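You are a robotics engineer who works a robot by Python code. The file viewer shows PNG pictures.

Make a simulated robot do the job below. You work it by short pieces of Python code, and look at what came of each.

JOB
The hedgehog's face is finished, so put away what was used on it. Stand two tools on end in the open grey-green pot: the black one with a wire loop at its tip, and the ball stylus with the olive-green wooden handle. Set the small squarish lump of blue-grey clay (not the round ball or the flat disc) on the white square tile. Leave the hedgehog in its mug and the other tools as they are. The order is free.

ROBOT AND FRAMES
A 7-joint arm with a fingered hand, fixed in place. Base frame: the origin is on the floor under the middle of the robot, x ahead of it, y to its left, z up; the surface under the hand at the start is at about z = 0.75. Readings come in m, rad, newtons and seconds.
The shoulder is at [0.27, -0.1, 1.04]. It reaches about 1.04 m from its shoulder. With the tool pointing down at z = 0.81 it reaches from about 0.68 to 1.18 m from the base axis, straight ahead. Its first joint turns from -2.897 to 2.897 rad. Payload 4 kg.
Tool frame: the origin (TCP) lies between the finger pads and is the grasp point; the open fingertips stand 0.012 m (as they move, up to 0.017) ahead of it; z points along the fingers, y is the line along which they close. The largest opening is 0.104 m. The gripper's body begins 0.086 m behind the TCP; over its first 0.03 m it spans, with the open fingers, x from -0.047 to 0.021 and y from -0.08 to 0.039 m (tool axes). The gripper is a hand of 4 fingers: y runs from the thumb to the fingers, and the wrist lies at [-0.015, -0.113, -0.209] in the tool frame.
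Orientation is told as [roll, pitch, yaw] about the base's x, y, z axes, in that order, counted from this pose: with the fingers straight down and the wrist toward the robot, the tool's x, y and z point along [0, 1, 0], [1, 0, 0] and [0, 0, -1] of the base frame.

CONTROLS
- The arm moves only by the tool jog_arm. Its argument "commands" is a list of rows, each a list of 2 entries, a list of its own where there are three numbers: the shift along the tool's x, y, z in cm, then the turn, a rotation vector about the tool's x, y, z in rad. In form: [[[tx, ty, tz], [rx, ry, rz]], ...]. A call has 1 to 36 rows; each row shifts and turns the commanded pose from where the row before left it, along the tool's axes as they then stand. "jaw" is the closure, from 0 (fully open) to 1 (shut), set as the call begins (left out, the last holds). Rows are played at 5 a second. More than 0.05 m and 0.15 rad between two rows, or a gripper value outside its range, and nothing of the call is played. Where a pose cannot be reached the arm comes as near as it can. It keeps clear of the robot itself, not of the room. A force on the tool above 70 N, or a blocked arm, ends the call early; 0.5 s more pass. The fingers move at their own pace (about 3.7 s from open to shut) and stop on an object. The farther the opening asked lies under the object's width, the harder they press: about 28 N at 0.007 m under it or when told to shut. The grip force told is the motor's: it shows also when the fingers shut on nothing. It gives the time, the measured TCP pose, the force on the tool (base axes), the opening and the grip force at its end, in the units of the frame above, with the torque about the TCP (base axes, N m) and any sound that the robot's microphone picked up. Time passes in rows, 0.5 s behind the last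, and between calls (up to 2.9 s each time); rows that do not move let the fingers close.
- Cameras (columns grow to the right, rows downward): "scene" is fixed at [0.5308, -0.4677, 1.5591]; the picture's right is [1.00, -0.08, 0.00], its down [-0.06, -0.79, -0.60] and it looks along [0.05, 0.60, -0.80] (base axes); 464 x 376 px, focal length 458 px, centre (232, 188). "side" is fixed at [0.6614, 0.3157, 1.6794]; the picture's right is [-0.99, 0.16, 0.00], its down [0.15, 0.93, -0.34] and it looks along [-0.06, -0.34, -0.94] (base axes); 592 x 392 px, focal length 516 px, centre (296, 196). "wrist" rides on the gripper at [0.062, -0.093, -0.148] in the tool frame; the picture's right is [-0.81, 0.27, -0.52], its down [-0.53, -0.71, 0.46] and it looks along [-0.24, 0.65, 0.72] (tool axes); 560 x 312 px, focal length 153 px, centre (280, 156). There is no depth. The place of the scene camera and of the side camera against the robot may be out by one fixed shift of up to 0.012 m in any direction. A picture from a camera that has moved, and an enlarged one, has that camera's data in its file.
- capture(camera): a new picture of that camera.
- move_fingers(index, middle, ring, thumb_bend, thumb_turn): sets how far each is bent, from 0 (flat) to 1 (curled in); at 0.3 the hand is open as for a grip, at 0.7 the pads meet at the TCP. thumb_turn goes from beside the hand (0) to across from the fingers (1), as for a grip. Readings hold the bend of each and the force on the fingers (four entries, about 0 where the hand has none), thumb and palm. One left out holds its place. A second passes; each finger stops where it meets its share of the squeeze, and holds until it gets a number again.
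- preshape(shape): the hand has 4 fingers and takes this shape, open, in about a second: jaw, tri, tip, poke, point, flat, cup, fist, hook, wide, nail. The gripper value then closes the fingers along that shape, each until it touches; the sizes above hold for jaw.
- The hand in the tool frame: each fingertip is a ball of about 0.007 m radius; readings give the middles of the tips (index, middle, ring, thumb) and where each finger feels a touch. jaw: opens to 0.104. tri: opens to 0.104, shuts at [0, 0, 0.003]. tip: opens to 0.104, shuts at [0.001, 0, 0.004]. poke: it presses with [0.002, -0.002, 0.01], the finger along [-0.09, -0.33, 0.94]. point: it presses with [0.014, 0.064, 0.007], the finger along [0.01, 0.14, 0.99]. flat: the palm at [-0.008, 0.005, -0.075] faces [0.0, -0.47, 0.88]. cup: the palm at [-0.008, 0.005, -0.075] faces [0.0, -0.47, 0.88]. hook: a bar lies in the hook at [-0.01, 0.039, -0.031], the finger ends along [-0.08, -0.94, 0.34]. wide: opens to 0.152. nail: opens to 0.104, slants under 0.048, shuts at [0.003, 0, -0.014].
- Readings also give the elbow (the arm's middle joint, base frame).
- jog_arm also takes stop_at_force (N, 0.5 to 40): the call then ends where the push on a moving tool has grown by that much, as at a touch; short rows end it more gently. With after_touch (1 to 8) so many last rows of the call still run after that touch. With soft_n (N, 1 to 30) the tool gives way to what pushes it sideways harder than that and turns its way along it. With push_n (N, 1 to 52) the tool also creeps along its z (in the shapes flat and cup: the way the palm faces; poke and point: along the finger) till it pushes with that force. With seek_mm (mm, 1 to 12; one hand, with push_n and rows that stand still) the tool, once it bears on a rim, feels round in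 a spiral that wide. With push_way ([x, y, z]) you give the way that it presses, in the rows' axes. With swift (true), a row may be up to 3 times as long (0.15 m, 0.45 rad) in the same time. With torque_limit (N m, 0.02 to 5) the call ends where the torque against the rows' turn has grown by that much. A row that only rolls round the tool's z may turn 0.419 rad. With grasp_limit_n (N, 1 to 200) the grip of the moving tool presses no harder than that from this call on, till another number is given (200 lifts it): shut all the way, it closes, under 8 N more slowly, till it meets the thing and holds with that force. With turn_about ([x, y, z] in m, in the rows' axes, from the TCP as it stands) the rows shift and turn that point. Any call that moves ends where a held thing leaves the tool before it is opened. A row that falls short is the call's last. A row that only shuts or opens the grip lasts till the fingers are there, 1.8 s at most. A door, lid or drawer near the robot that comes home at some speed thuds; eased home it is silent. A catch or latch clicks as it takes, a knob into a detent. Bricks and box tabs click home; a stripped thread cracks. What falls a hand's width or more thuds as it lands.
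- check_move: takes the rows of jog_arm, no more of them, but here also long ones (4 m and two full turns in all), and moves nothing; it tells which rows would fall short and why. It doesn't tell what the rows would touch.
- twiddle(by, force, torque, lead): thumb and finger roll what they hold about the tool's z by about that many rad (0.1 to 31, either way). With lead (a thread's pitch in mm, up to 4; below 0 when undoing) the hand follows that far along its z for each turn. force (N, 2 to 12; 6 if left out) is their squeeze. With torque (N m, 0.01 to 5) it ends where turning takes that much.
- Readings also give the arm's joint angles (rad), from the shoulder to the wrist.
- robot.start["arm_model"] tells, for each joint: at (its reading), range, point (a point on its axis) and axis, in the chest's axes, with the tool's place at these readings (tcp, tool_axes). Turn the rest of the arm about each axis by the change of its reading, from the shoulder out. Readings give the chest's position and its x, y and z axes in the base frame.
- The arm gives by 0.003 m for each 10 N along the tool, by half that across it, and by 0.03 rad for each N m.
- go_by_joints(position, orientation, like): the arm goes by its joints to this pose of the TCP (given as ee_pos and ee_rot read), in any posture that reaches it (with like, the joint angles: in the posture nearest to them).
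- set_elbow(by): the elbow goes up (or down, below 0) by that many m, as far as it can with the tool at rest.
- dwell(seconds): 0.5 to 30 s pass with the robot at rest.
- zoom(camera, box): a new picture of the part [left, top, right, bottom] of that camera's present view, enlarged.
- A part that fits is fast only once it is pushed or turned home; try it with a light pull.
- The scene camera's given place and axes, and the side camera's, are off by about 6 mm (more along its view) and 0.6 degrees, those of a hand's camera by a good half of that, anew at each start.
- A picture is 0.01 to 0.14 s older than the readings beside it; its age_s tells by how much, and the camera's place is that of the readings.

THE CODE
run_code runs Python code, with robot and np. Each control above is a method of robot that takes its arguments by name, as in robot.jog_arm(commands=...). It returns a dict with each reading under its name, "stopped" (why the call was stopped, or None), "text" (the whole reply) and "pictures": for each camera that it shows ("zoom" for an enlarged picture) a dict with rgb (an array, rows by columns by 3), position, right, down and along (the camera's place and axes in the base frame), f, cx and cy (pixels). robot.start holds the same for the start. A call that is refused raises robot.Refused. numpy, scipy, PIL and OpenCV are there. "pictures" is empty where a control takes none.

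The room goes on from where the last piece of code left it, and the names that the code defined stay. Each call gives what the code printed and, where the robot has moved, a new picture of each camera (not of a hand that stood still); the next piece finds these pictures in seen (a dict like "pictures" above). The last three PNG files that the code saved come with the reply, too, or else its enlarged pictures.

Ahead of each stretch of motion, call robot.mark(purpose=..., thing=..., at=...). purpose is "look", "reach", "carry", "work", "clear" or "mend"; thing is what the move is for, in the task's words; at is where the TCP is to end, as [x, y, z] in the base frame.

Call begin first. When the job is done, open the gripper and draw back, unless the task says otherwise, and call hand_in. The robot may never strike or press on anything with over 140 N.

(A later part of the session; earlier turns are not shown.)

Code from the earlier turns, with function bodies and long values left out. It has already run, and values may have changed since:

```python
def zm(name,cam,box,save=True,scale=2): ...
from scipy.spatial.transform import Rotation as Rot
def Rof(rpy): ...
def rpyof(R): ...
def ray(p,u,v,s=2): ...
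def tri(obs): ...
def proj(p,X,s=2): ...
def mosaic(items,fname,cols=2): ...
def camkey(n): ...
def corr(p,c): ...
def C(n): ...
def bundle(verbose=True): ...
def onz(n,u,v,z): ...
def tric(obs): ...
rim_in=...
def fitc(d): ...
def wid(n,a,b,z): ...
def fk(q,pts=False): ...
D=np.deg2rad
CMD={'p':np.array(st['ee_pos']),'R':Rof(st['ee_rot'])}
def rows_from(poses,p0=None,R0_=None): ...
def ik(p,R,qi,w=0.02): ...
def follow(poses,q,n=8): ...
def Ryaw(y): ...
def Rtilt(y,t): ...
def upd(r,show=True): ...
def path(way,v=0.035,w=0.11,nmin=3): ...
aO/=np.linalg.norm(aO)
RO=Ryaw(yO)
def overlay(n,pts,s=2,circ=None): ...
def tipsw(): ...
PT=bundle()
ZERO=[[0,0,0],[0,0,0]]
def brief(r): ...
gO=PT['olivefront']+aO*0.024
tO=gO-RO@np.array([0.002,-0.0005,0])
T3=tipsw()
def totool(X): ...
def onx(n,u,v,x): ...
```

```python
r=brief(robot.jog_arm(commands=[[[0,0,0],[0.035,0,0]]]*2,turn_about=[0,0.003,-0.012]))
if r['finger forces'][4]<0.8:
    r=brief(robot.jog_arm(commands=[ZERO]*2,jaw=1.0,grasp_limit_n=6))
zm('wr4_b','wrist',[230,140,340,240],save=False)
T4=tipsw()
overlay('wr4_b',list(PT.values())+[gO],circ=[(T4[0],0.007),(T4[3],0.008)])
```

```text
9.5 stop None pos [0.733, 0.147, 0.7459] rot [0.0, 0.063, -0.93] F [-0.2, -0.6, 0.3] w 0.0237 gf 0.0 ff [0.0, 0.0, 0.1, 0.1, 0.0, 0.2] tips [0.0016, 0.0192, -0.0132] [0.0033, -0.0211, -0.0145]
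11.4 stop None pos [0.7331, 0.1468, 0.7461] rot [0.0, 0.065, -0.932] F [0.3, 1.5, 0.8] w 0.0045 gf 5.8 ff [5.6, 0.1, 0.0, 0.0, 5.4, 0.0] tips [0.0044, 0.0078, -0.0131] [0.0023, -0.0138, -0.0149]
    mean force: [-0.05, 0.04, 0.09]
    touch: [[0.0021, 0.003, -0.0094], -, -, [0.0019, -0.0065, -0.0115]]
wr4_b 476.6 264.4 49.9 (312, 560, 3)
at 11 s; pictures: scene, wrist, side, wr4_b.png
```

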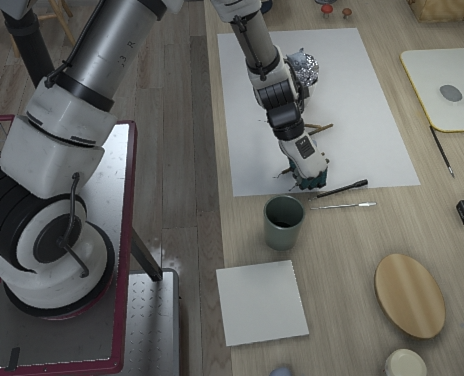

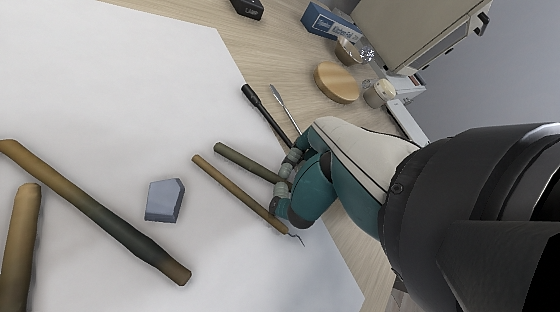

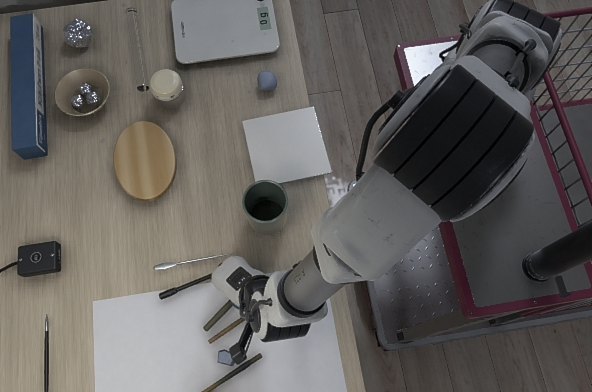

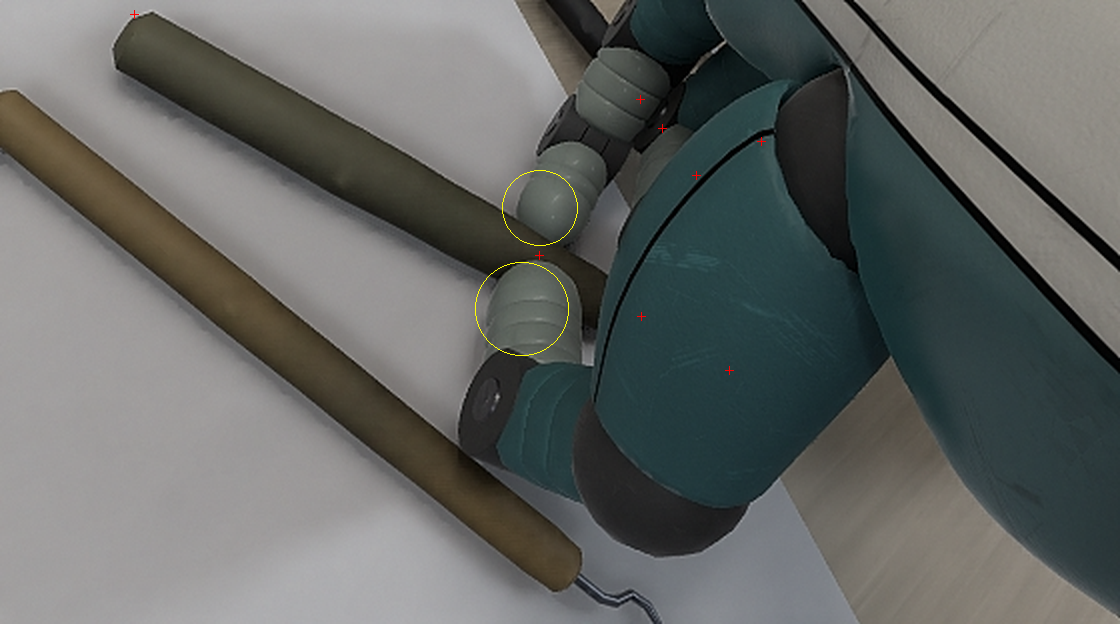

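```python
POT=fitc(rim_in)[0];print(POT)
robot.mark(purpose='carry',thing='ball stylus with the olive-green wooden handle',at=[float(POT[0])-0.012,float(POT[1])-0.018,0.845])
up=CMD['R'].T@np.array([0,0,1.])
r=brief(robot.jog_arm(commands=[[list(map(float,up*d)),[0,0,0]] for d in(0.6,0.8,0.8,0.8,0.8)]))
zm('wr5_b','wrist',[200,120,340,240],save=False);zm('sc5_a','scene',[268,128,355,198],save=False);zm('sd5_a','side',[170,250,302,340],save=False)
T5=tipsw()
for n in('wr5_b','sc5_a','sd5_a'): overlay(n,[PT[k]+[0,0,0.038] for k in('ball','olivebutt')],circ=[(T5[0],0.007),(T5[3],0.008)])
```

```text
[0.6609 0.0105 0.8402 0.0358]
12.7 stop None pos [0.7341, 0.1465, 0.7851] rot [0.001, 0.065, -0.933] F [0.1, 0.1, 0.2] w 0.0046 gf 6.0 ff [5.3, 0.0, 0.0, 0.1, 5.2, 0.1] tips [0.0044, 0.0078, -0.0131] [0.0023, -0.0138, -0.0149]
    touch: [[0.002, 0.0033, -0.0095], -, -, [0.0016, -0.0074, -0.0108]]
wr5_b 397.1 306.0 93.6 (312, 560, 3)
sc5_a 2441.9 -192.0 321.3 (376, 464, 3)
sd5_a 2249.1 557.3 -235.2 (392, 592, 3)
at 13 s; pictures: scene, wrist, side, wr5_b.png, sc5_a.png, sd5_a.png
```

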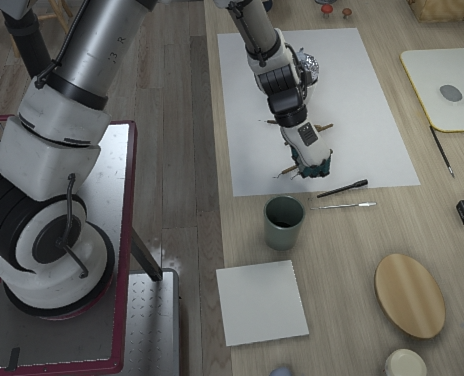

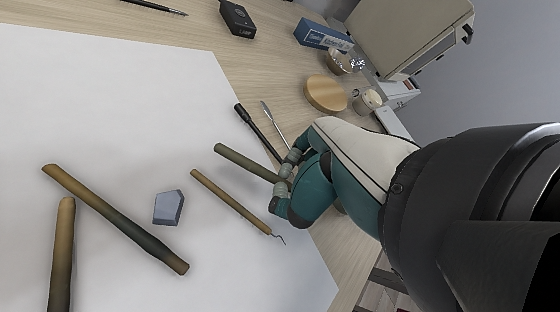

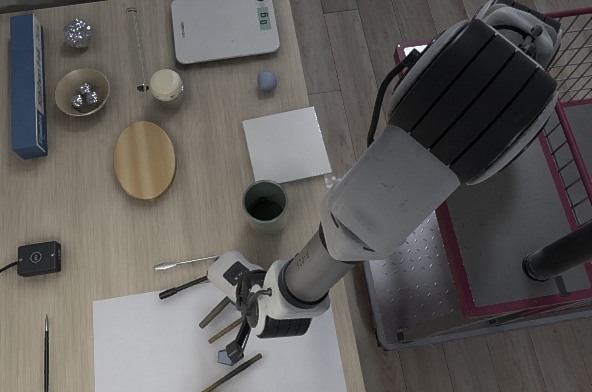

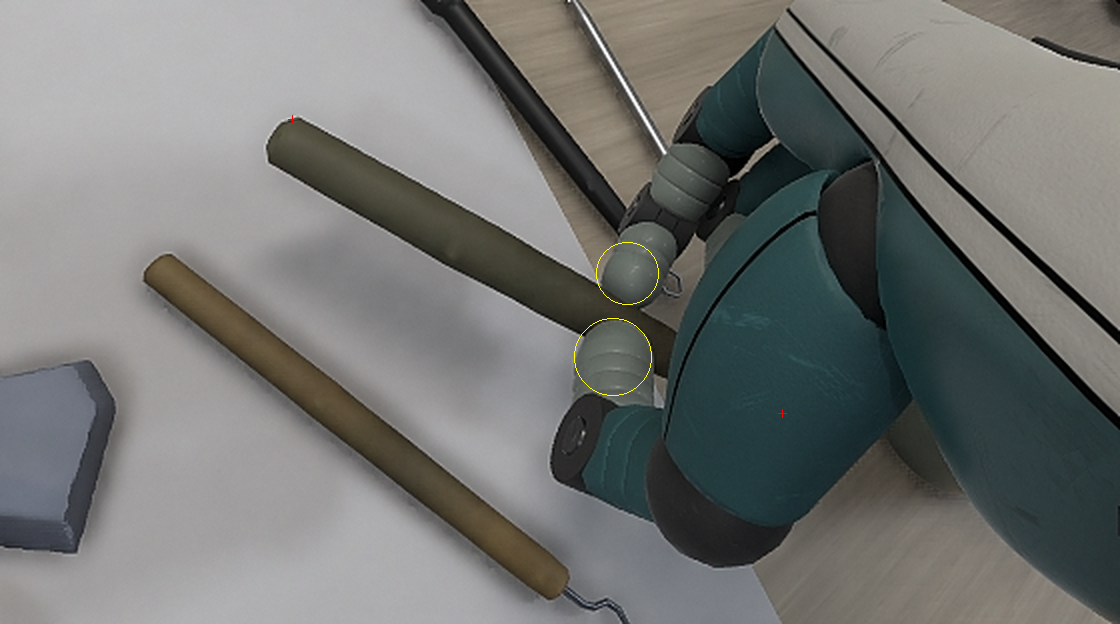

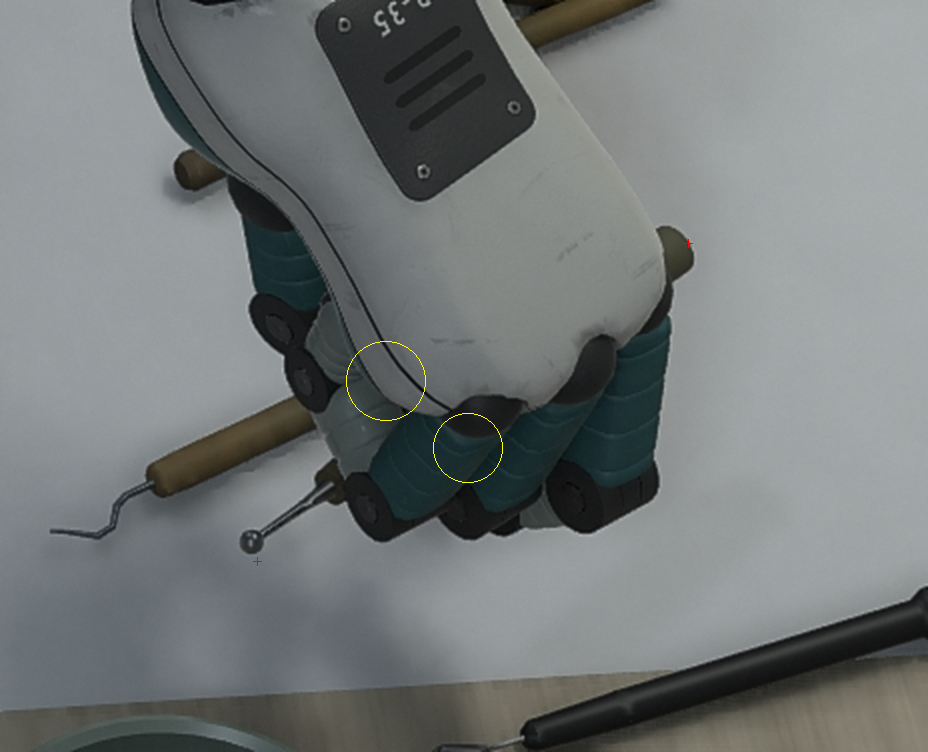

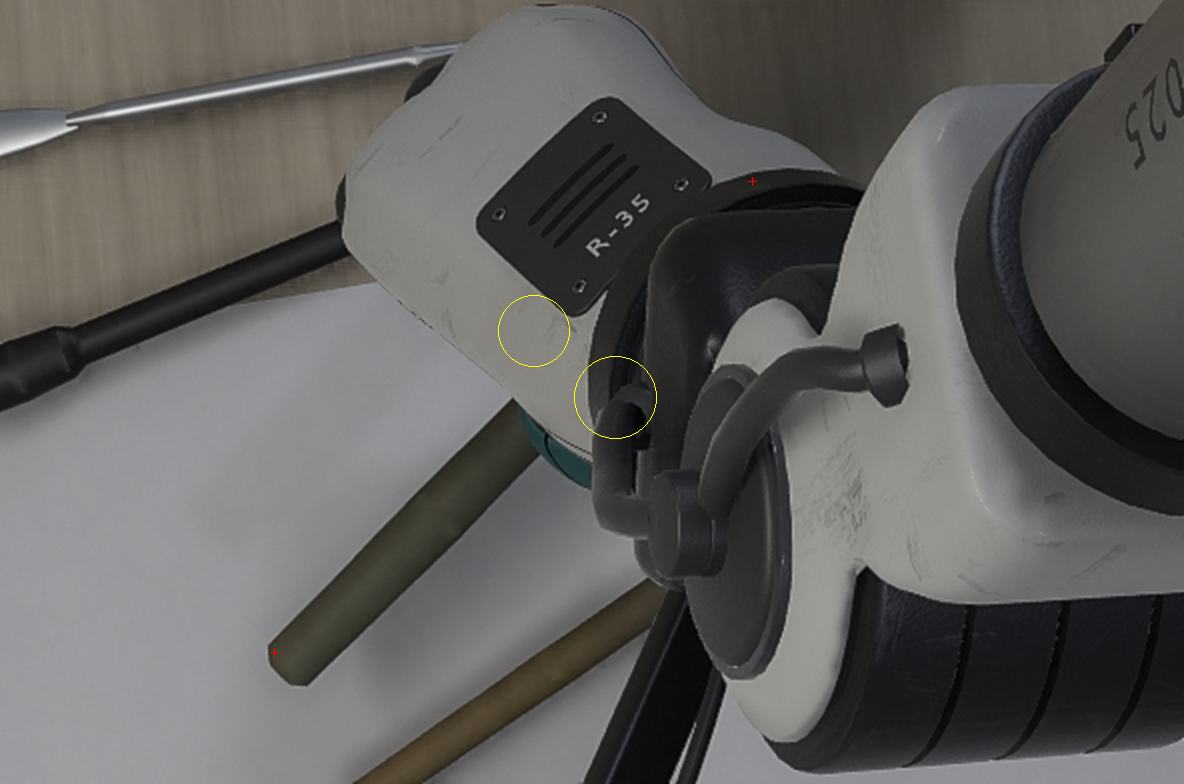

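```python
Xb,e=tric([('wr5_b',281,140),('sd5_a',284,668),('sc5_a',682,242)]);buttT=totool(Xb);print(buttT,e)
pinchT=np.array([0.002,-0.002,-0.011]);axT=(buttT-pinchT)/np.linalg.norm(buttT-pinchT);print(axT,onx('sc5_a',252,542,buttT[0]-0.128))
for x in(0,0.004,0.008): print('thumb MCP',onx('wr5_b',718,490,x))
for x in(0.012,0.016,0.02): print('index PIP +x',onx('wr5_b',690,122,x))
print('idx PIP',totool(tric([('wr5_b',712,135),('sc5_a',603,487)])[0]))
def seg(a,b,ra,rb,n=8): return [(np.array(a)+(np.array(b)-np.array(a))*t,ra+(rb-ra)*t) for t in np.linspace(0,1,n)]
def handmodel():
    S=[]
    for o in(0,0.007):
        S+=seg([.002,-.013-o,-.015],[.001,-.035-o,-.021],.008,.012)+seg([.001,-.035-o,-.021],[.004,-.045-o,-.058],.012,.013)+seg([.004,-.045-o,-.058],[.005,-.04,-.10],.014,.019)
        S+=seg([.003,.008+o,-.013],[.003,.027+o,-.02],.007,.010)+seg([.003,.027+o,-.02],[.008,.04+o,-.04],.010,.012)+seg([.008,.04+o,-.04],[.013,.02,-.08],.012,.012)
    for y in(-.04,-.02,0,.02): S+=seg([.01,y,-.085],[.01,y-.02,-.13],.014,.014)
    S+=seg([-.01,-.004,-.047],[-.01,.0,-.025],.008,.01)+seg([-.01,0,-.025],[-.01,.03,-.03],.01,.011)+seg([-.027,-.007,-.055],[-.028,0,-.03],.008,.01)+seg([-.028,0,-.03],[-.03,.03,-.033],.01,.011)
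    return np.array([s[0] for s in S]),np.array([s[1] for s in S])
HP,HR=handmodel()
def potclear(X,r):
    rho=np.linalg.norm(X[:,:2]-POT[:2],axis=1);z=np.minimum(X[:,2],POT[2]-0.002)
    rw=0.0378-0.003*(POT[2]-z)/0.085
    return np.hypot(rho-rw,X[:,2]-z)-0.0022-r
from scipy.optimize import minimize
def best(R,OP,OR,butt,mh=0.004,mo=0.003):
    out=None
    for d in(0,0.01,0.02):
        zz=R[:,2].copy();zz[2]=0;zz/=np.linalg.norm(zz)
        s=minimize(lambda p:p[2],(np.r_[POT[:2],0.88]+zz*(d+.01))*1000,method='SLSQP',constraints=[{'type':'ineq','fun':lambda p:1000*np.r_[potclear(p/1000+HP@R.T,HR)-mh,potclear(p/1000+OP@R.T,OR)-mo,(p/1000+R@butt)[2]-0.759,0.03-np.linalg.norm((p/1000+R@butt)[:2]-POT[:2])]}])
        if s.success and(out is None or s.x[2]<out[2]*1000): out=s.x/1000
    return out
S=seg(buttT,buttT-axT*0.1,.006,.006,20)+seg(buttT-axT*.1,buttT-axT*.128,.003,.0025);OP=np.array([s[0] for s in S]);OR=np.array([s[1] for s in S])
for t in(45,50,55,60,65,70,80):
    R=Rtilt(-35,t);p=best(R,OP,OR,buttT)
    if p is not None: print(t,p,'butt',p+R@buttT-np.r_[POT[:2],0],'pinch',p+R@pinchT-np.r_[POT[:2],0])
```

```text
[ 0.0822 -0.0039 -0.0065] [1.0, 0.1, 0.9]
[ 0.9982 -0.0238  0.0555] [-0.0458 -0.0035 -0.0124]
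thumb MCP [ 0.     -0.0496 -0.0589]
thumb MCP [ 0.004  -0.0525 -0.0649]
thumb MCP [ 0.008  -0.0554 -0.0709]
index PIP +x [ 0.012   0.0338 -0.0382]
index PIP +x [ 0.016   0.0234 -0.0473]
index PIP +x [ 0.02    0.013  -0.0565]
idx PIP [ 0.004   0.0393 -0.034 ]
45 [ 0.6381 -0.0204  0.8429] butt [0.01   0.0227 0.7894] pinch [-0.0192 -0.0223  0.8493]
50 [ 0.6418 -0.017   0.8439] butt [0.0109 0.0221 0.7851] pinch [-0.0152 -0.0184  0.8494]
55 [ 0.6435 -0.0121  0.8452] butt [0.0095 0.0226 0.7816] pinch [-0.0132 -0.0132  0.8499]
60 [ 0.6477 -0.0079  0.8467] butt [0.0104 0.0221 0.7787] pinch [-0.0088 -0.0087  0.8504]
65 [ 0.647  -0.0091  0.8483] butt [0.0063 0.016  0.7765] pinch [-0.0093 -0.0096  0.8511]
70 [0.6534 0.0028 0.8503] butt [0.0089 0.0226 0.7752] pinch [-0.0028  0.0025  0.8522]
80 [ 0.6732 -0.014   0.8526] butt [ 0.021  -0.0053  0.7727] pinch [ 0.0171 -0.0142  0.8525]
at 13 s; pictures: none, as the robot has not moved
```

```python
def az(a): return np.array([np.cos(D(a)),np.sin(D(a)),0])
def poses_of(rows):
    p,R=CMD['p'].copy(),CMD['R'].copy();out=[]
    for t,w in rows:
        p=p+R@np.array(t)/100;R=R@Rot.from_rotvec(w).as_matrix();out.append((p,R))
    return out
RI=Rtilt(-30,73)
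bxy=np.r_[POT[:2],0]+0.008*az(-20)
pI=bxy-RI@buttT;pI[2]=0.88
while potclear(pI+HP@RI.T,HR).min()>0.004: pI[2]-=0.0005
print('final',pI,'butt',pI+RI@buttT)
p0=CMD['p']
way=[(p0+[-0.008,-0.012,0.075],Rtilt(-49,18)),([0.692,0.07,0.94],Rtilt(-38,52)),(pI+[0.002,0.004,0.088],RI),(pI+[0,0,0.012],RI)]
rows=path(way,v=0.022,w=0.10);print(len(rows))
for p,R in poses_of(rows): print(p,'butt',p+R@buttT,round(potclear(p+OP@R.T,OR).min(),3),round(potclear(p+HP@R.T,HR).min(),3))
print(robot.check_move(commands=rows)['text'])
ok=min(min(potclear(p+OP@R.T,OR).min(),potclear(p+HP@R.T,HR).min()) for p,R in poses_of(rows))>0.008
if ok:
    r=brief(robot.jog_arm(commands=rows))
    zm('wr6_b','wrist',[180,100,360,260],save=False);zm('sc6_a','scene',[228,150,338,255],save=False);zm('sd6_a','side',[205,160,337,250],save=False)
    T6=tipsw()
    rimp=[np.r_[POT[:3]]+az(a)*POT[3] for a in range(0,360,30)]
    for n in('wr6_b','sc6_a','sd6_a'): overlay(n,rimp+[CMD['p']+CMD['R']@buttT],circ=[(T6[0],0.007),(T6[3],0.008)])
```

```text
final [ 0.6566 -0.0204  0.851 ] butt [0.6684 0.0078 0.7743]
20
[0.7337 0.1462 0.7918] butt [0.7975 0.1984 0.7967] 0.073 0.065
[0.7327 0.1448 0.8079] butt [0.7957 0.1982 0.8078] 0.071 0.065
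[0.7305 0.1415 0.8301] butt [0.792  0.1962 0.8227] 0.069 0.07
[0.7278 0.1373 0.8499] butt [0.7873 0.1927 0.8351] 0.074 0.079
[0.7248 0.1323 0.8669] butt [0.7816 0.188  0.8446] 0.082 0.09
[0.7208 0.1256 0.8839] butt [0.7744 0.181  0.8544] 0.093 0.102
[0.7159 0.1171 0.9008] butt [0.7657 0.1718 0.8641] 0.102 0.104
[0.7104 0.1069 0.9162] butt [0.7559 0.1604 0.8726] 0.108 0.107
[0.7044 0.0954 0.9287] butt [0.7452 0.147  0.8788] 0.108 0.109
[0.6981 0.0829 0.9371] butt [0.7341 0.132  0.8813] 0.1 0.109
[0.6917 0.0694 0.94  ] butt [0.7228 0.1156 0.879 ] 0.084 0.105
[0.6834 0.0494 0.9399] butt [0.7089 0.0914 0.8736] 0.058 0.099
[0.6735 0.0234 0.9398] butt [0.693  0.06   0.8683] 0.029 0.095
[ 0.6645 -0.0008  0.9395] butt [0.6791 0.0306 0.8645] 0.02 0.093
[ 0.6591 -0.0152  0.9391] butt [0.671  0.0132 0.8625] 0.028 0.092
[ 0.6579 -0.0178  0.934 ] butt [0.6697 0.0104 0.8573] 0.026 0.086
[ 0.6572 -0.0193  0.9153] butt [0.669  0.0089 0.8386] 0.021 0.068
[ 0.6568 -0.0202  0.8877] butt [0.6685 0.008  0.811 ] 0.019 0.04
[ 0.6567 -0.0204  0.8692] butt [0.6684 0.0078 0.7925] 0.016 0.022
[ 0.6566 -0.0204  0.863 ] butt [0.6684 0.0078 0.7863] 0.014 0.016
every row is in reach
fingertips at the last pose, as now bent (base frame): [[0.669, -0.013, 0.862], [0.679, 0.026, 0.887], [0.678, 0.029, 0.905], [0.651, -0.001, 0.863]]
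17.2 stop None pos [0.6549, -0.0201, 0.8631] rot [-1.275, 0.005, -0.52] F [-0.2, -0.4, -1.0] w 0.0046 gf 6.2 ff [5.3, 0.0, 0.0, 0.1, 5.2, 0.0] tips [0.0043, 0.0074, -0.0139] [0.004, -0.0131, -0.0153]
    touch: [[0.0014, 0.002, -0.0093], -, -, [0.0028, -0.0079, -0.0119]]
wr6_b 297.8 299.5 109.2 (312, 560, 3)
sc6_a 1639.5 49.4 136.1 (376, 464, 3)
sd6_a 2249.1 404.9 156.8 (392, 592, 3)
at 17 s; pictures: scene, wrist, side, wr6_b.png, sc6_a.png, sd6_a.png
```

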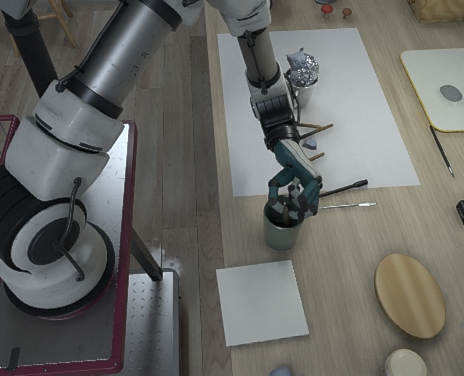

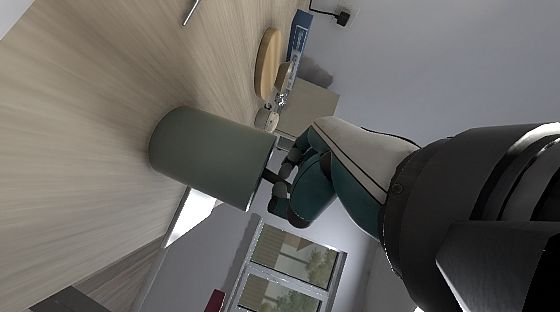

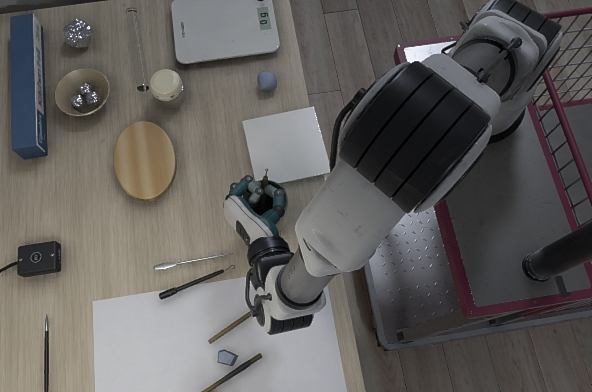

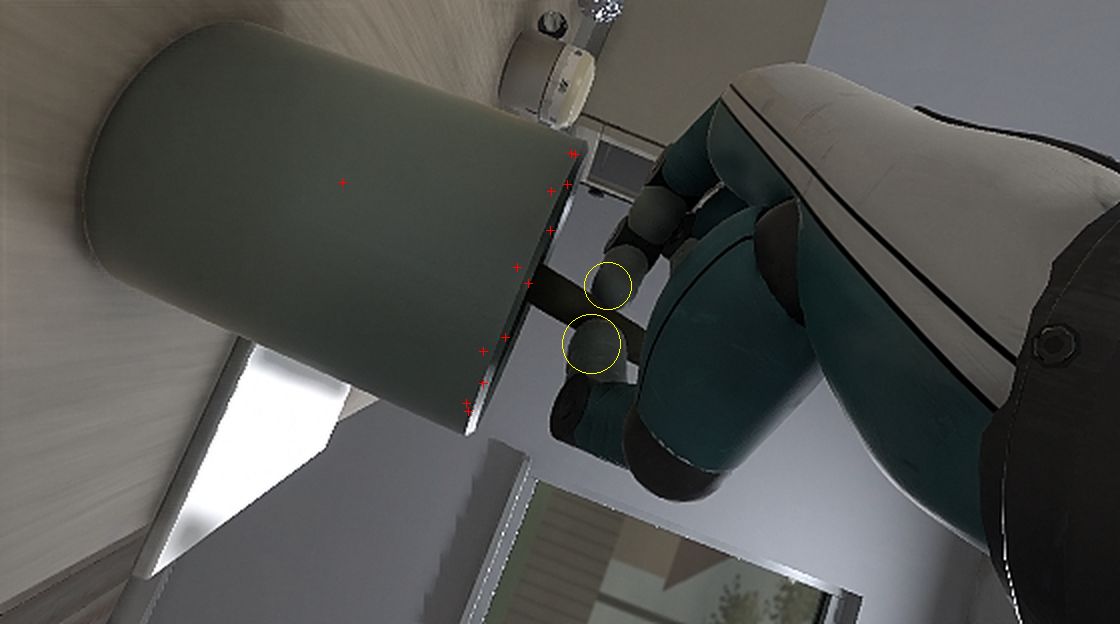

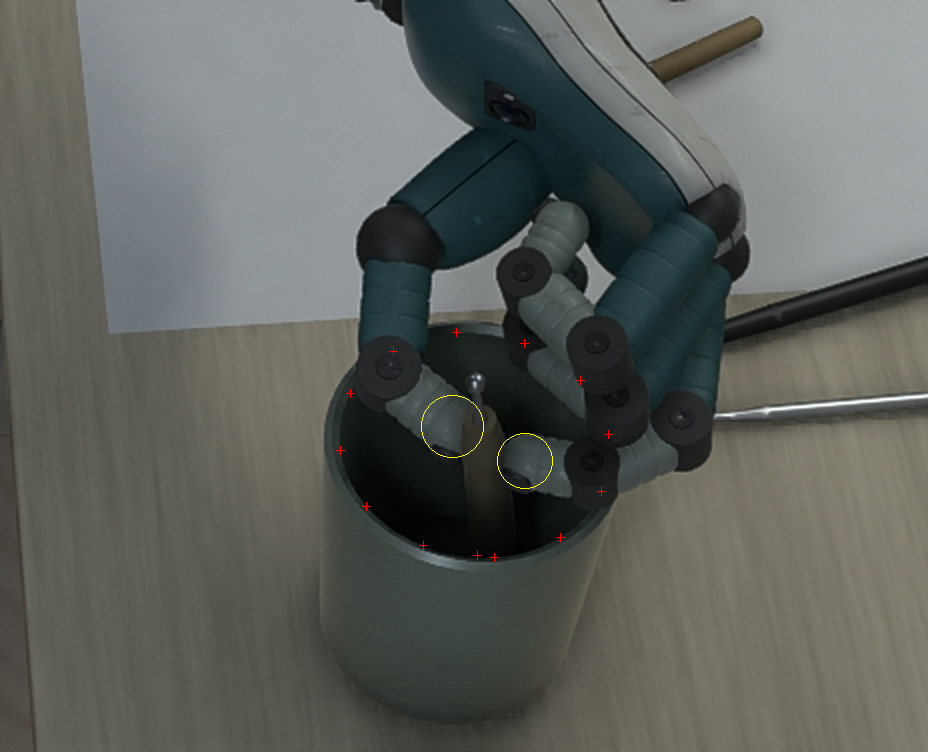

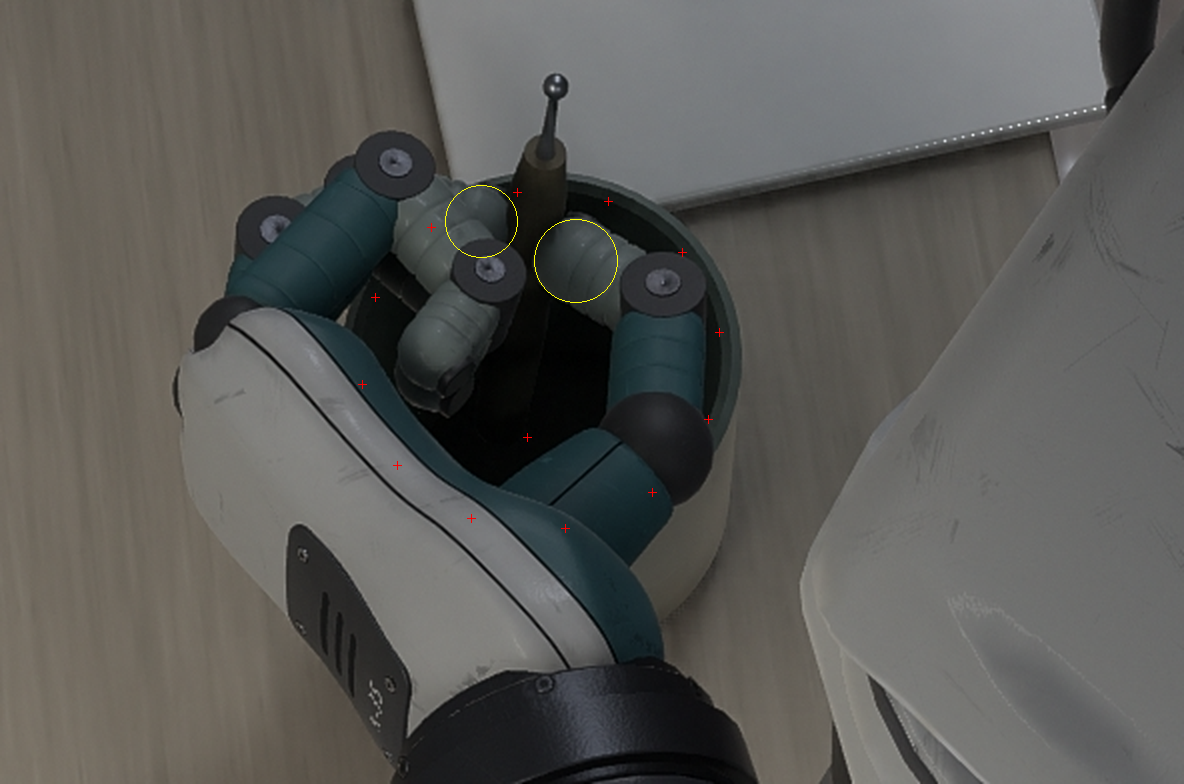

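```python
for k,o in {'thumbIP':[('sc6_a',388,368),('sd6_a',662,282)],'idxPIP':[('sc6_a',683,416),('sd6_a',276,229)],'ringPIP':[('sc6_a',597,343),('sd6_a',395,161)],'ringDIP':[('sc6_a',523,272),('sd6_a',489,268)],'ball':[('sc6_a',476,383),('sd6_a',555,86)]}.items():
    X,e=tric(o);print(k,totool(X),e)
print('idxDIP',onx('sc6_a',592,461,-0.005))
dn=CMD['R'].T@np.array([0,0,-1.])
r=brief(robot.jog_arm(commands=[[list(map(float,dn*d)),[0,0,0]] for d in(0.5,0.5,0.3)],stop_at_force=3))
robot.mark(purpose='clear',thing='ball stylus with the olive-green wooden handle',at=[0.675,0.01,0.90])
r=brief(robot.jog_arm(commands=[ZERO],jaw=0.82))
zm('sc7_a','scene',[228,150,338,255]);zm('sd7_a','side',[205,160,337,250])
```

```text
thumbIP [-0.0066 -0.0325 -0.0206] [0.3, 0.3]
idxPIP [-0.0039  0.0404 -0.0377] [0.0, 0.0]
ringPIP [-0.0364  0.0172 -0.0366] [0.1, 0.1]
ringDIP [-0.0318 -0.0071 -0.0489] [0.2, 0.2]
ball [-0.044  -0.005  -0.0134] [0.1, 0.1]
idxDIP [-0.005   0.024  -0.0176]
18.1 stop None pos [0.6554, -0.0201, 0.8483] rot [-1.274, 0.005, -0.52] F [-1.1, -0.7, -0.2] w 0.0046 gf 5.8 ff [5.3, 0.0, 0.0, 0.1, 5.2, 0.1] tips [0.0043, 0.0074, -0.0139] [0.004, -0.0131, -0.0153]
    touch: [[0.0016, 0.0022, -0.009], -, -, [0.0032, -0.0076, -0.0115]]
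19.4 stop None pos [0.6553, -0.0201, 0.8485] rot [-1.274, 0.005, -0.52] F [-0.3, -0.4, -0.2] w 0.0195 gf 0.0 ff [0.0, 0.0, 0.0, 0.1, 0.0, 0.0] tips [0.0032, 0.0175, -0.0148] [0.003, -0.0184, -0.015]
    mean force: [0.02, 0.03, -0.04]
sc7_a 1639.5 49.4 136.1 (376, 464, 3)
sd7_a 2249.1 404.9 156.8 (392, 592, 3)
at 19 s; pictures: scene, wrist, side, sc7_a.png, sd7_a.png
```

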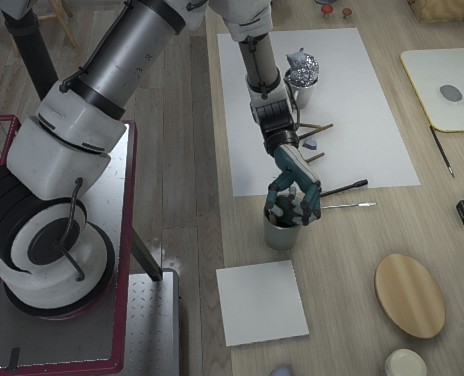

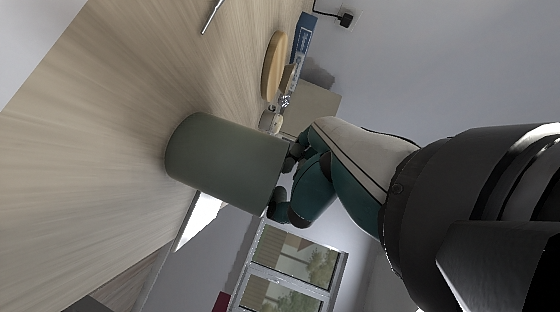

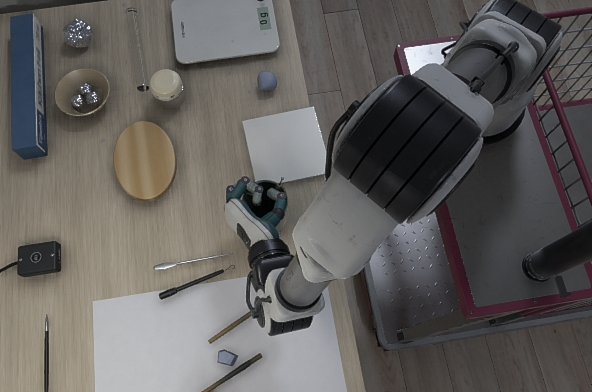

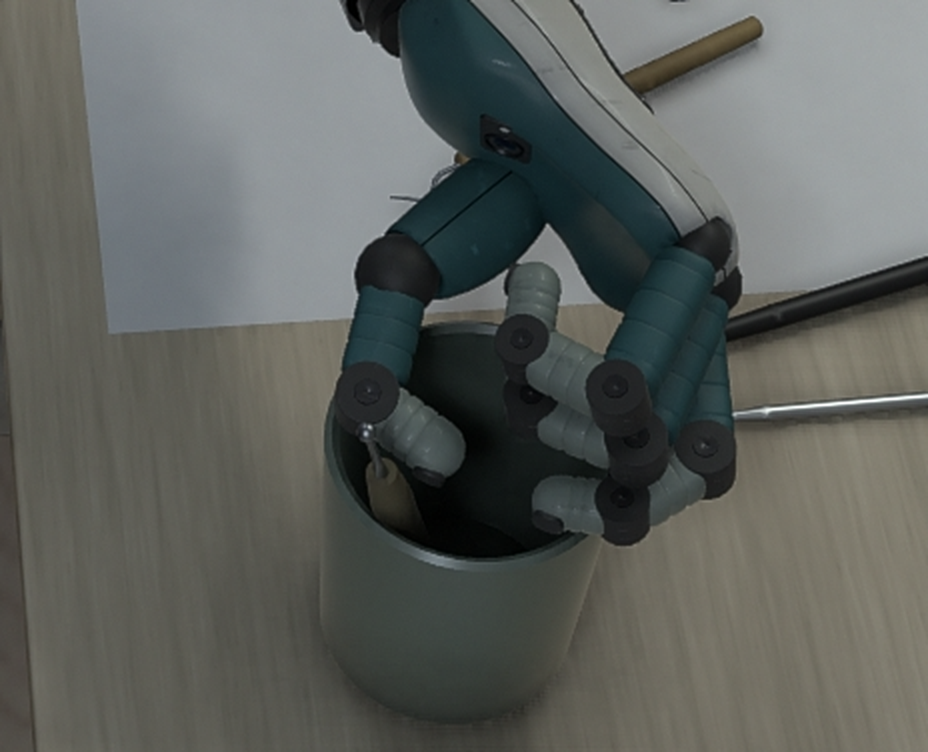

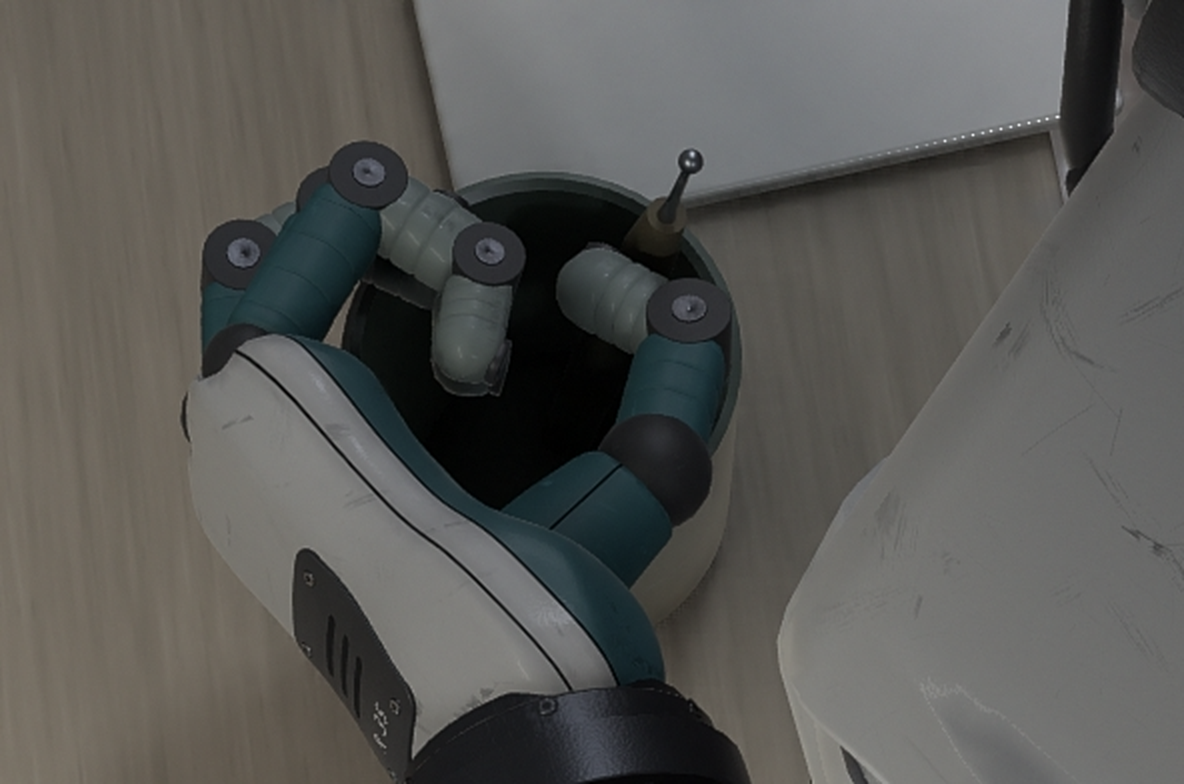

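```python
BALL=tric([('sc7_a',367,433),('sd7_a',690,161)])[0];FR=tric([('sc7_a',382,474),('sd7_a',666,216)])[0]
a=(FR-BALL)/np.linalg.norm(FR-BALL);BUTT1=BALL+a*0.128
print('ball',BALL,totool(BALL),'butt',BUTT1,BUTT1[:2]-POT[:2],'lean',np.degrees(np.arccos(-a[2])))
zm('sc8_a','scene',[250,182,327,244],scale=3)
print('DIP',onx('sc7_a',622,497,-0.005),'IP',totool(tric([('sc7_a',366,391),('sd7_a',689,308)])[0]))
S1=tric([('sc_tools',400,590),('sd_tools',594,99)]);S2=tric([('sc_tools',710,565),('sd_tools',245,163)]);print(S1,S2,wid('sd_tools',(500,106),(503,126),.753))
aB=PT['blackbutt']-PT['blackfront'];aB/=np.linalg.norm(aB);yB=np.degrees(np.arctan2(aB[1],aB[0]))-90;print(yB)
for s in(0.025,0.031,0.036):
    g=PT['blackfront']+aB*s;Rb=Ryaw(yB);A=Rb.T@(S1[0]-g);B=Rb.T@(S2[0]-g)
    print(s,g,[A+(B-A)*(x-A[0])/(B[0]-A[0]) for x in(-0.007,0)])
```

```text
ball [ 0.627  -0.0108  0.8797] [-0.0314 -0.0294 -0.0033] butt [ 0.6579 -0.0002  0.7559] [-0.003  -0.0108] lean 14.81243506982727
sc8_a 2759.0 -108.5 37.4 (376, 464, 3)
DIP [-0.005   0.0327 -0.0199] IP [-0.0092 -0.0378 -0.0202]
(array([0.7648, 0.0722, 0.7534]), [0.4, 0.4]) (array([0.8383, 0.0745, 0.7527]), [0.2, 0.2]) 0.004381070347768628
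-75.62196578972262
0.025 [0.7779 0.1071 0.7551] [array([-0.007 ,  0.0337,  0.0018]), array([0.    , 0.0353, 0.0019])]
0.031 [0.7837 0.1086 0.7553] [array([-0.007 ,  0.035 ,  0.0021]), array([0.    , 0.0366, 0.0021])]
0.036 [0.7886 0.1098 0.7554] [array([-0.007 ,  0.0362,  0.0023]), array([0.    , 0.0377, 0.0023])]
at 19 s; pictures: sc8_a.png
```

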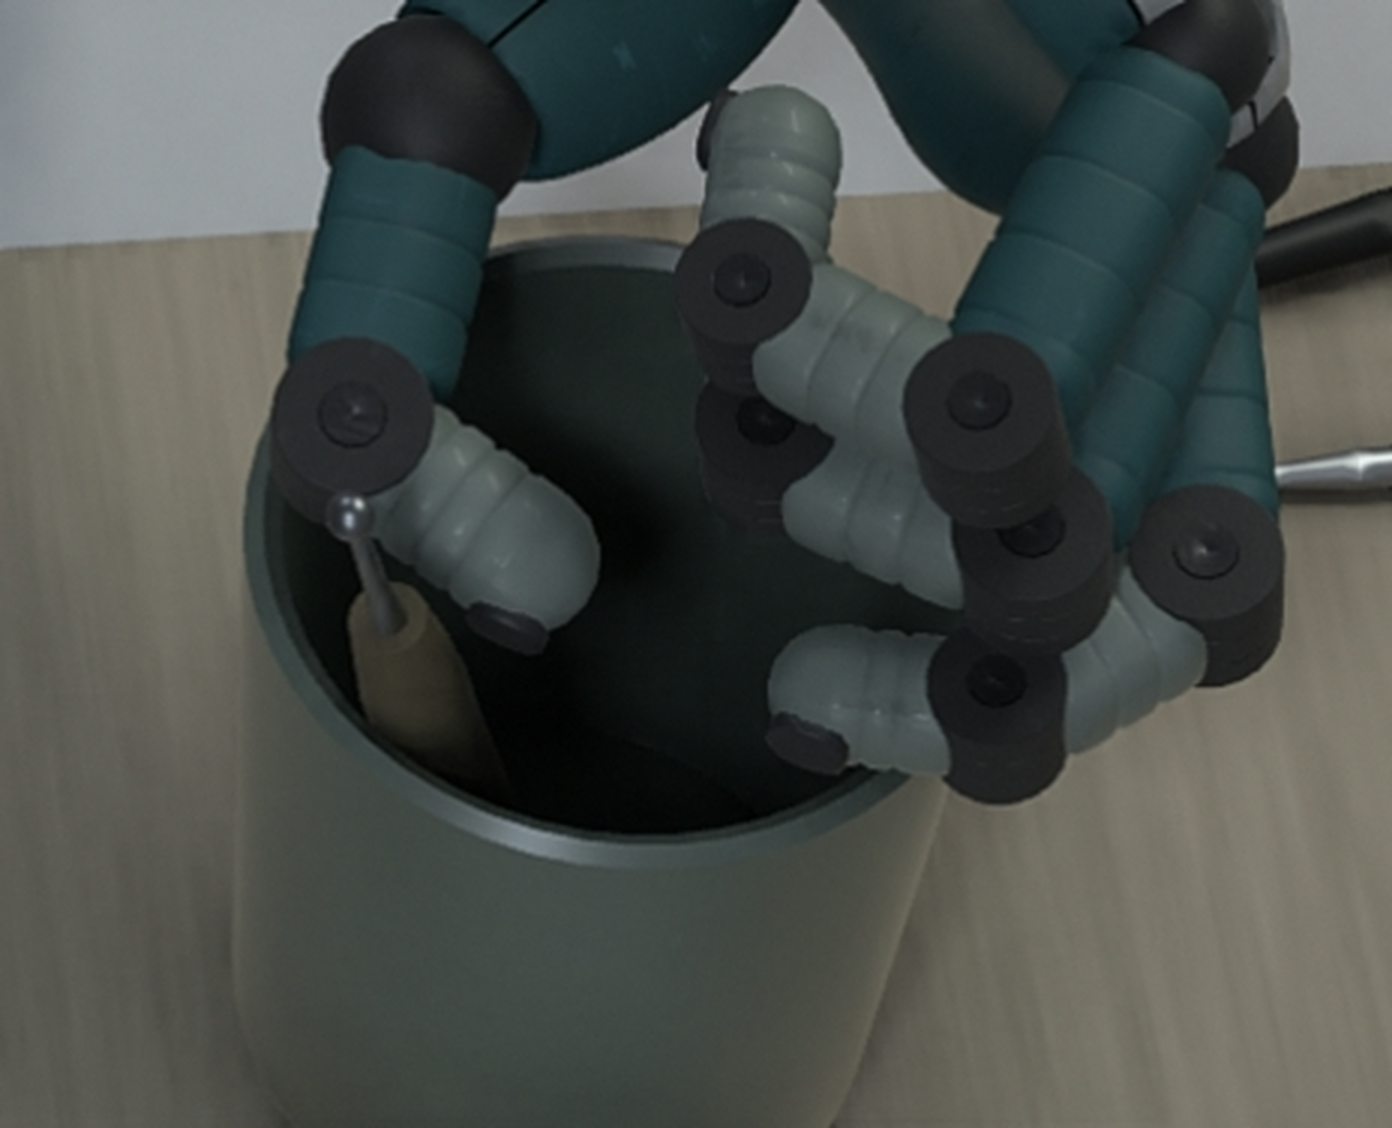

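```python
S=seg(BUTT1,BALL+a*0.024,.006,.006,20)+seg(BALL+a*0.024,BALL,.003,.0025);P1=np.array([s[0] for s in S]);R1=np.array([s[1] for s in S])
def clr(A,ra,B,rb): return (np.linalg.norm(A[:,None]-B[None],axis=2)-ra[:,None]-rb[None]).min()
RB=Ryaw(yB);gB=PT['blackfront']+aB*0.028
tB=gB-RB@np.array([0.0025,0.0005,0]);tB[2]=0.750
p0=CMD['p'].copy()
way=[(p0+[0.022,0.028,0.035],Rtilt(-34,66)),([0.745,0.072,0.875],Rtilt(-60,24)),([tB[0]-0.002,tB[1]-0.001,0.80],RB),(tB,RB)]
rows=path(way,v=0.02,w=0.11);print(len(rows));m=[]
for p,R in poses_of(rows):
    m.append((potclear(p+HP@R.T,HR).min(),clr(p+HP@R.T,HR,P1,R1)));print(p,np.round(m[-1],3))
print(robot.check_move(commands=rows)['text'])
if np.min(m[1:])>0.004 and np.min(m[0])>0:
    robot.mark(purpose='reach',thing='black tool with a wire loop at its tip',at=[float(tB[0]),float(tB[1]),0.745])
    r=brief(robot.jog_arm(commands=rows))
    zm('wr9_b','wrist',[225,130,340,235],save=False);zm('sc9_a','scene',[295,152,382,222],save=False)
    T9=tipsw()
    for n in('wr9_b','sc9_a'): overlay(n,list(PT.values())+[gB],circ=[(T9[0],0.007),(T9[3],0.008)])
    print(totool(gB))
```

```text
20
[ 0.6577 -0.0168  0.8535] [0.006 0.006]
[ 0.6636 -0.009   0.866 ] [0.019 0.02 ]
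[0.6722 0.0019 0.8805] [0.035 0.039]
[0.6807 0.0117 0.8835] [0.039 0.053]
[0.6894 0.0206 0.8832] [0.04  0.065]
[0.6983 0.0291 0.8827] [0.043 0.077]
[0.7071 0.0371 0.882 ] [0.048 0.089]
[0.7158 0.0449 0.881 ] [0.054 0.101]
[0.7244 0.0525 0.8797] [0.061 0.108]
[0.7326 0.06   0.8781] [0.068 0.113]
[0.7406 0.0675 0.8762] [0.075 0.118]
[0.7482 0.0754 0.8732] [0.08  0.122]
[0.7566 0.0848 0.8622] [0.074 0.122]
[0.7649 0.0942 0.8448] [0.065 0.121]
[0.7718 0.102  0.8244] [0.059 0.121]
[0.7759 0.1064 0.8043] [0.06  0.119]
[0.7772 0.1071 0.7859] [0.062 0.115]
[0.778  0.1076 0.7663] [0.064 0.112]
[0.7783 0.1077 0.7541] [0.064 0.109]
[0.7783 0.1077 0.75  ] [0.064 0.108]
every row is in reach
fingertips at the last pose, as now bent (base frame): [[0.786, 0.091, 0.764], [0.769, 0.108, 0.798], [0.752, 0.107, 0.806], [0.777, 0.125, 0.765]]
23.7 stop None pos [0.7787, 0.1063, 0.7511] rot [0.004, -0.001, -1.318] F [-0.1, -0.4, 0.4] w 0.0195 gf 0.0 ff [0.1, 0.0, 0.0, 0.1, 0.1, 0.1] tips [0.0032, 0.0175, -0.0148] [0.003, -0.0184, -0.015]
wr9_b 453.9 272.6 77.3 (312, 560, 3)
sc9_a 2441.9 -336.0 193.3 (376, 464, 3)
[ 0.0025 -0.0009 -0.004 ]
at 24 s; pictures: scene, wrist, side, wr9_b.png, sc9_a.png
```

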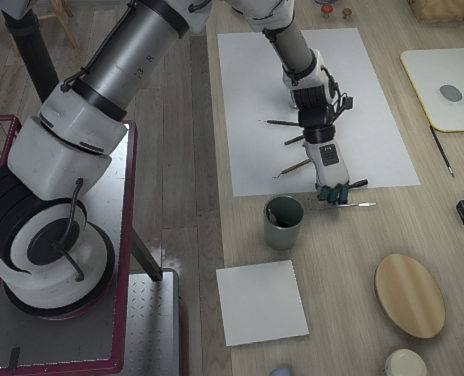

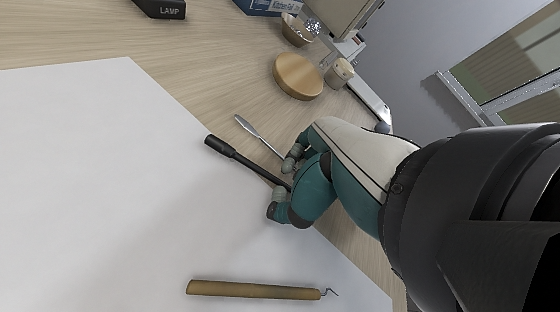

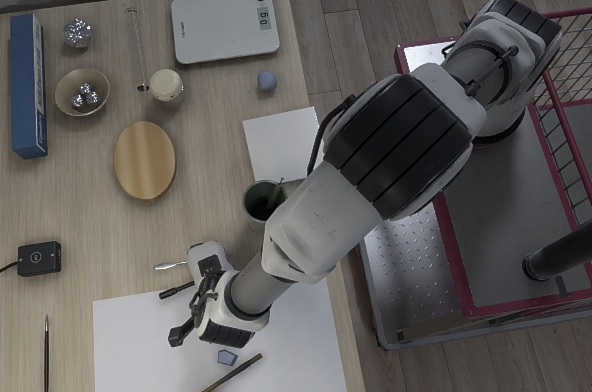

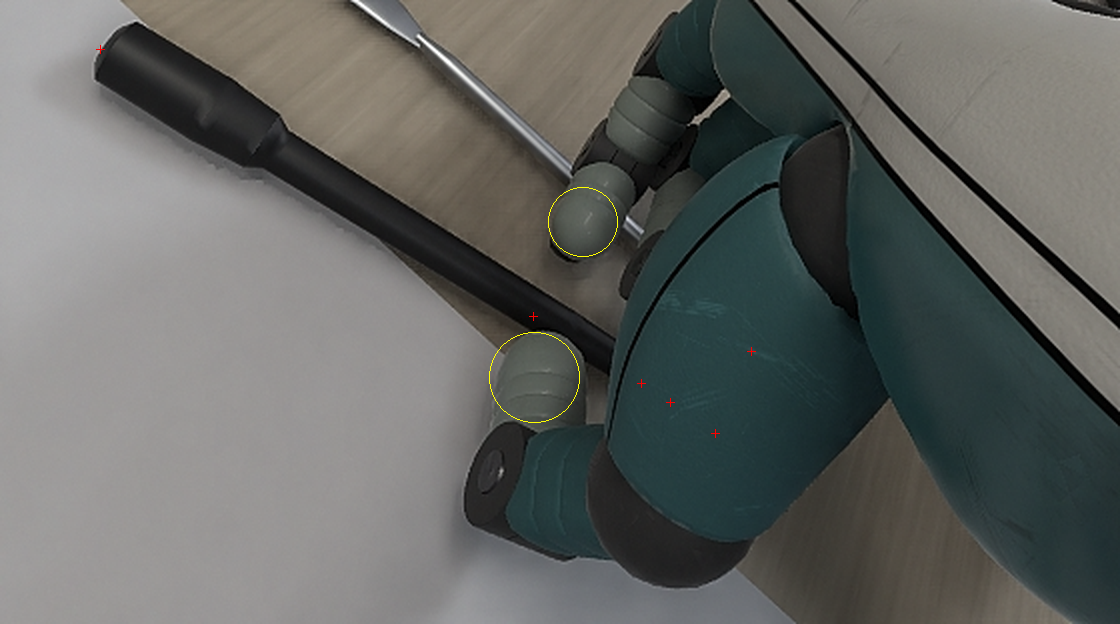

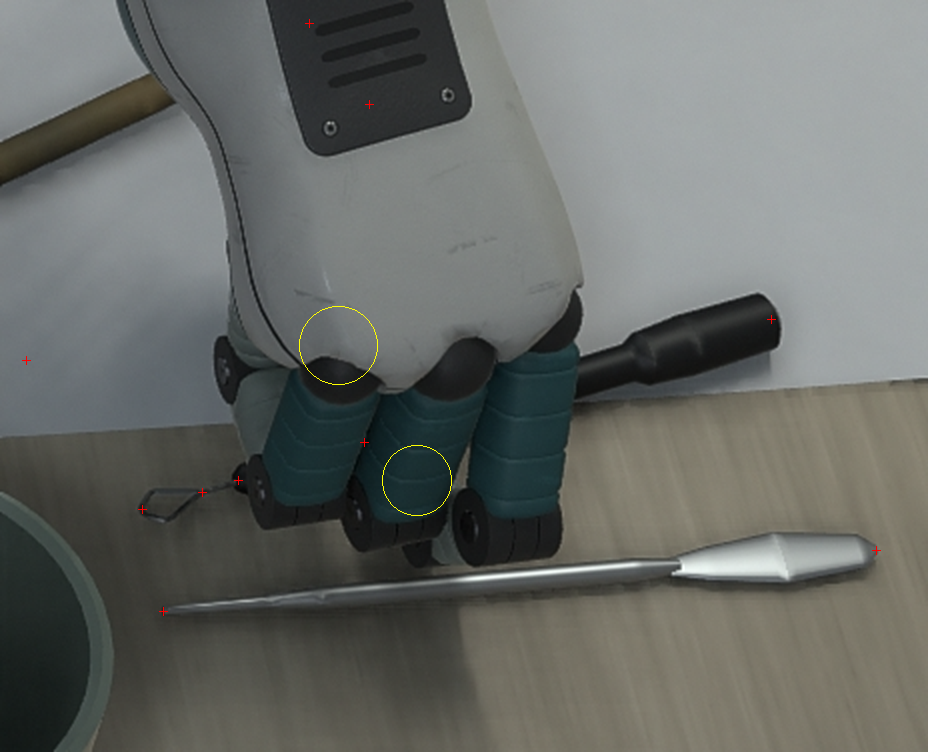

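```python
r=brief(robot.jog_arm(commands=[[[0,-0.05,0.25],[0,0,0]]]+[ZERO]*5,push_n=3))
tch=r.get('touch');print(tch)
pts=[t for t in (tch or []) if isinstance(t,(list,tuple))]
if pts and all(abs(t[1])<0.026 for t in pts):
    r=brief(robot.jog_arm(commands=[ZERO],jaw=1.0,grasp_limit_n=6,push_n=3))
zm('wr10_b','wrist',[225,130,340,235])
```

```text
25.1 stop None pos [0.7786, 0.1062, 0.7436] rot [0.004, -0.002, -1.318] F [0.4, 0.0, 1.7] w 0.0198 gf 0.1 ff [2.5, 0.0, 0.0, 0.0, 0.0, 0.0] tips [0.0032, 0.0175, -0.0148] [0.003, -0.0184, -0.015]
    mean force: [-0.03, 0.05, 0.66]
    touch: [[0.0004, 0.0356, -0.0131], -, -, -]
[[0.0004, 0.0356, -0.0131], None, None, None]
wr10_b 453.9 272.6 77.3 (312, 560, 3)
at 25 s; pictures: scene, wrist, side, wr10_b.png
```

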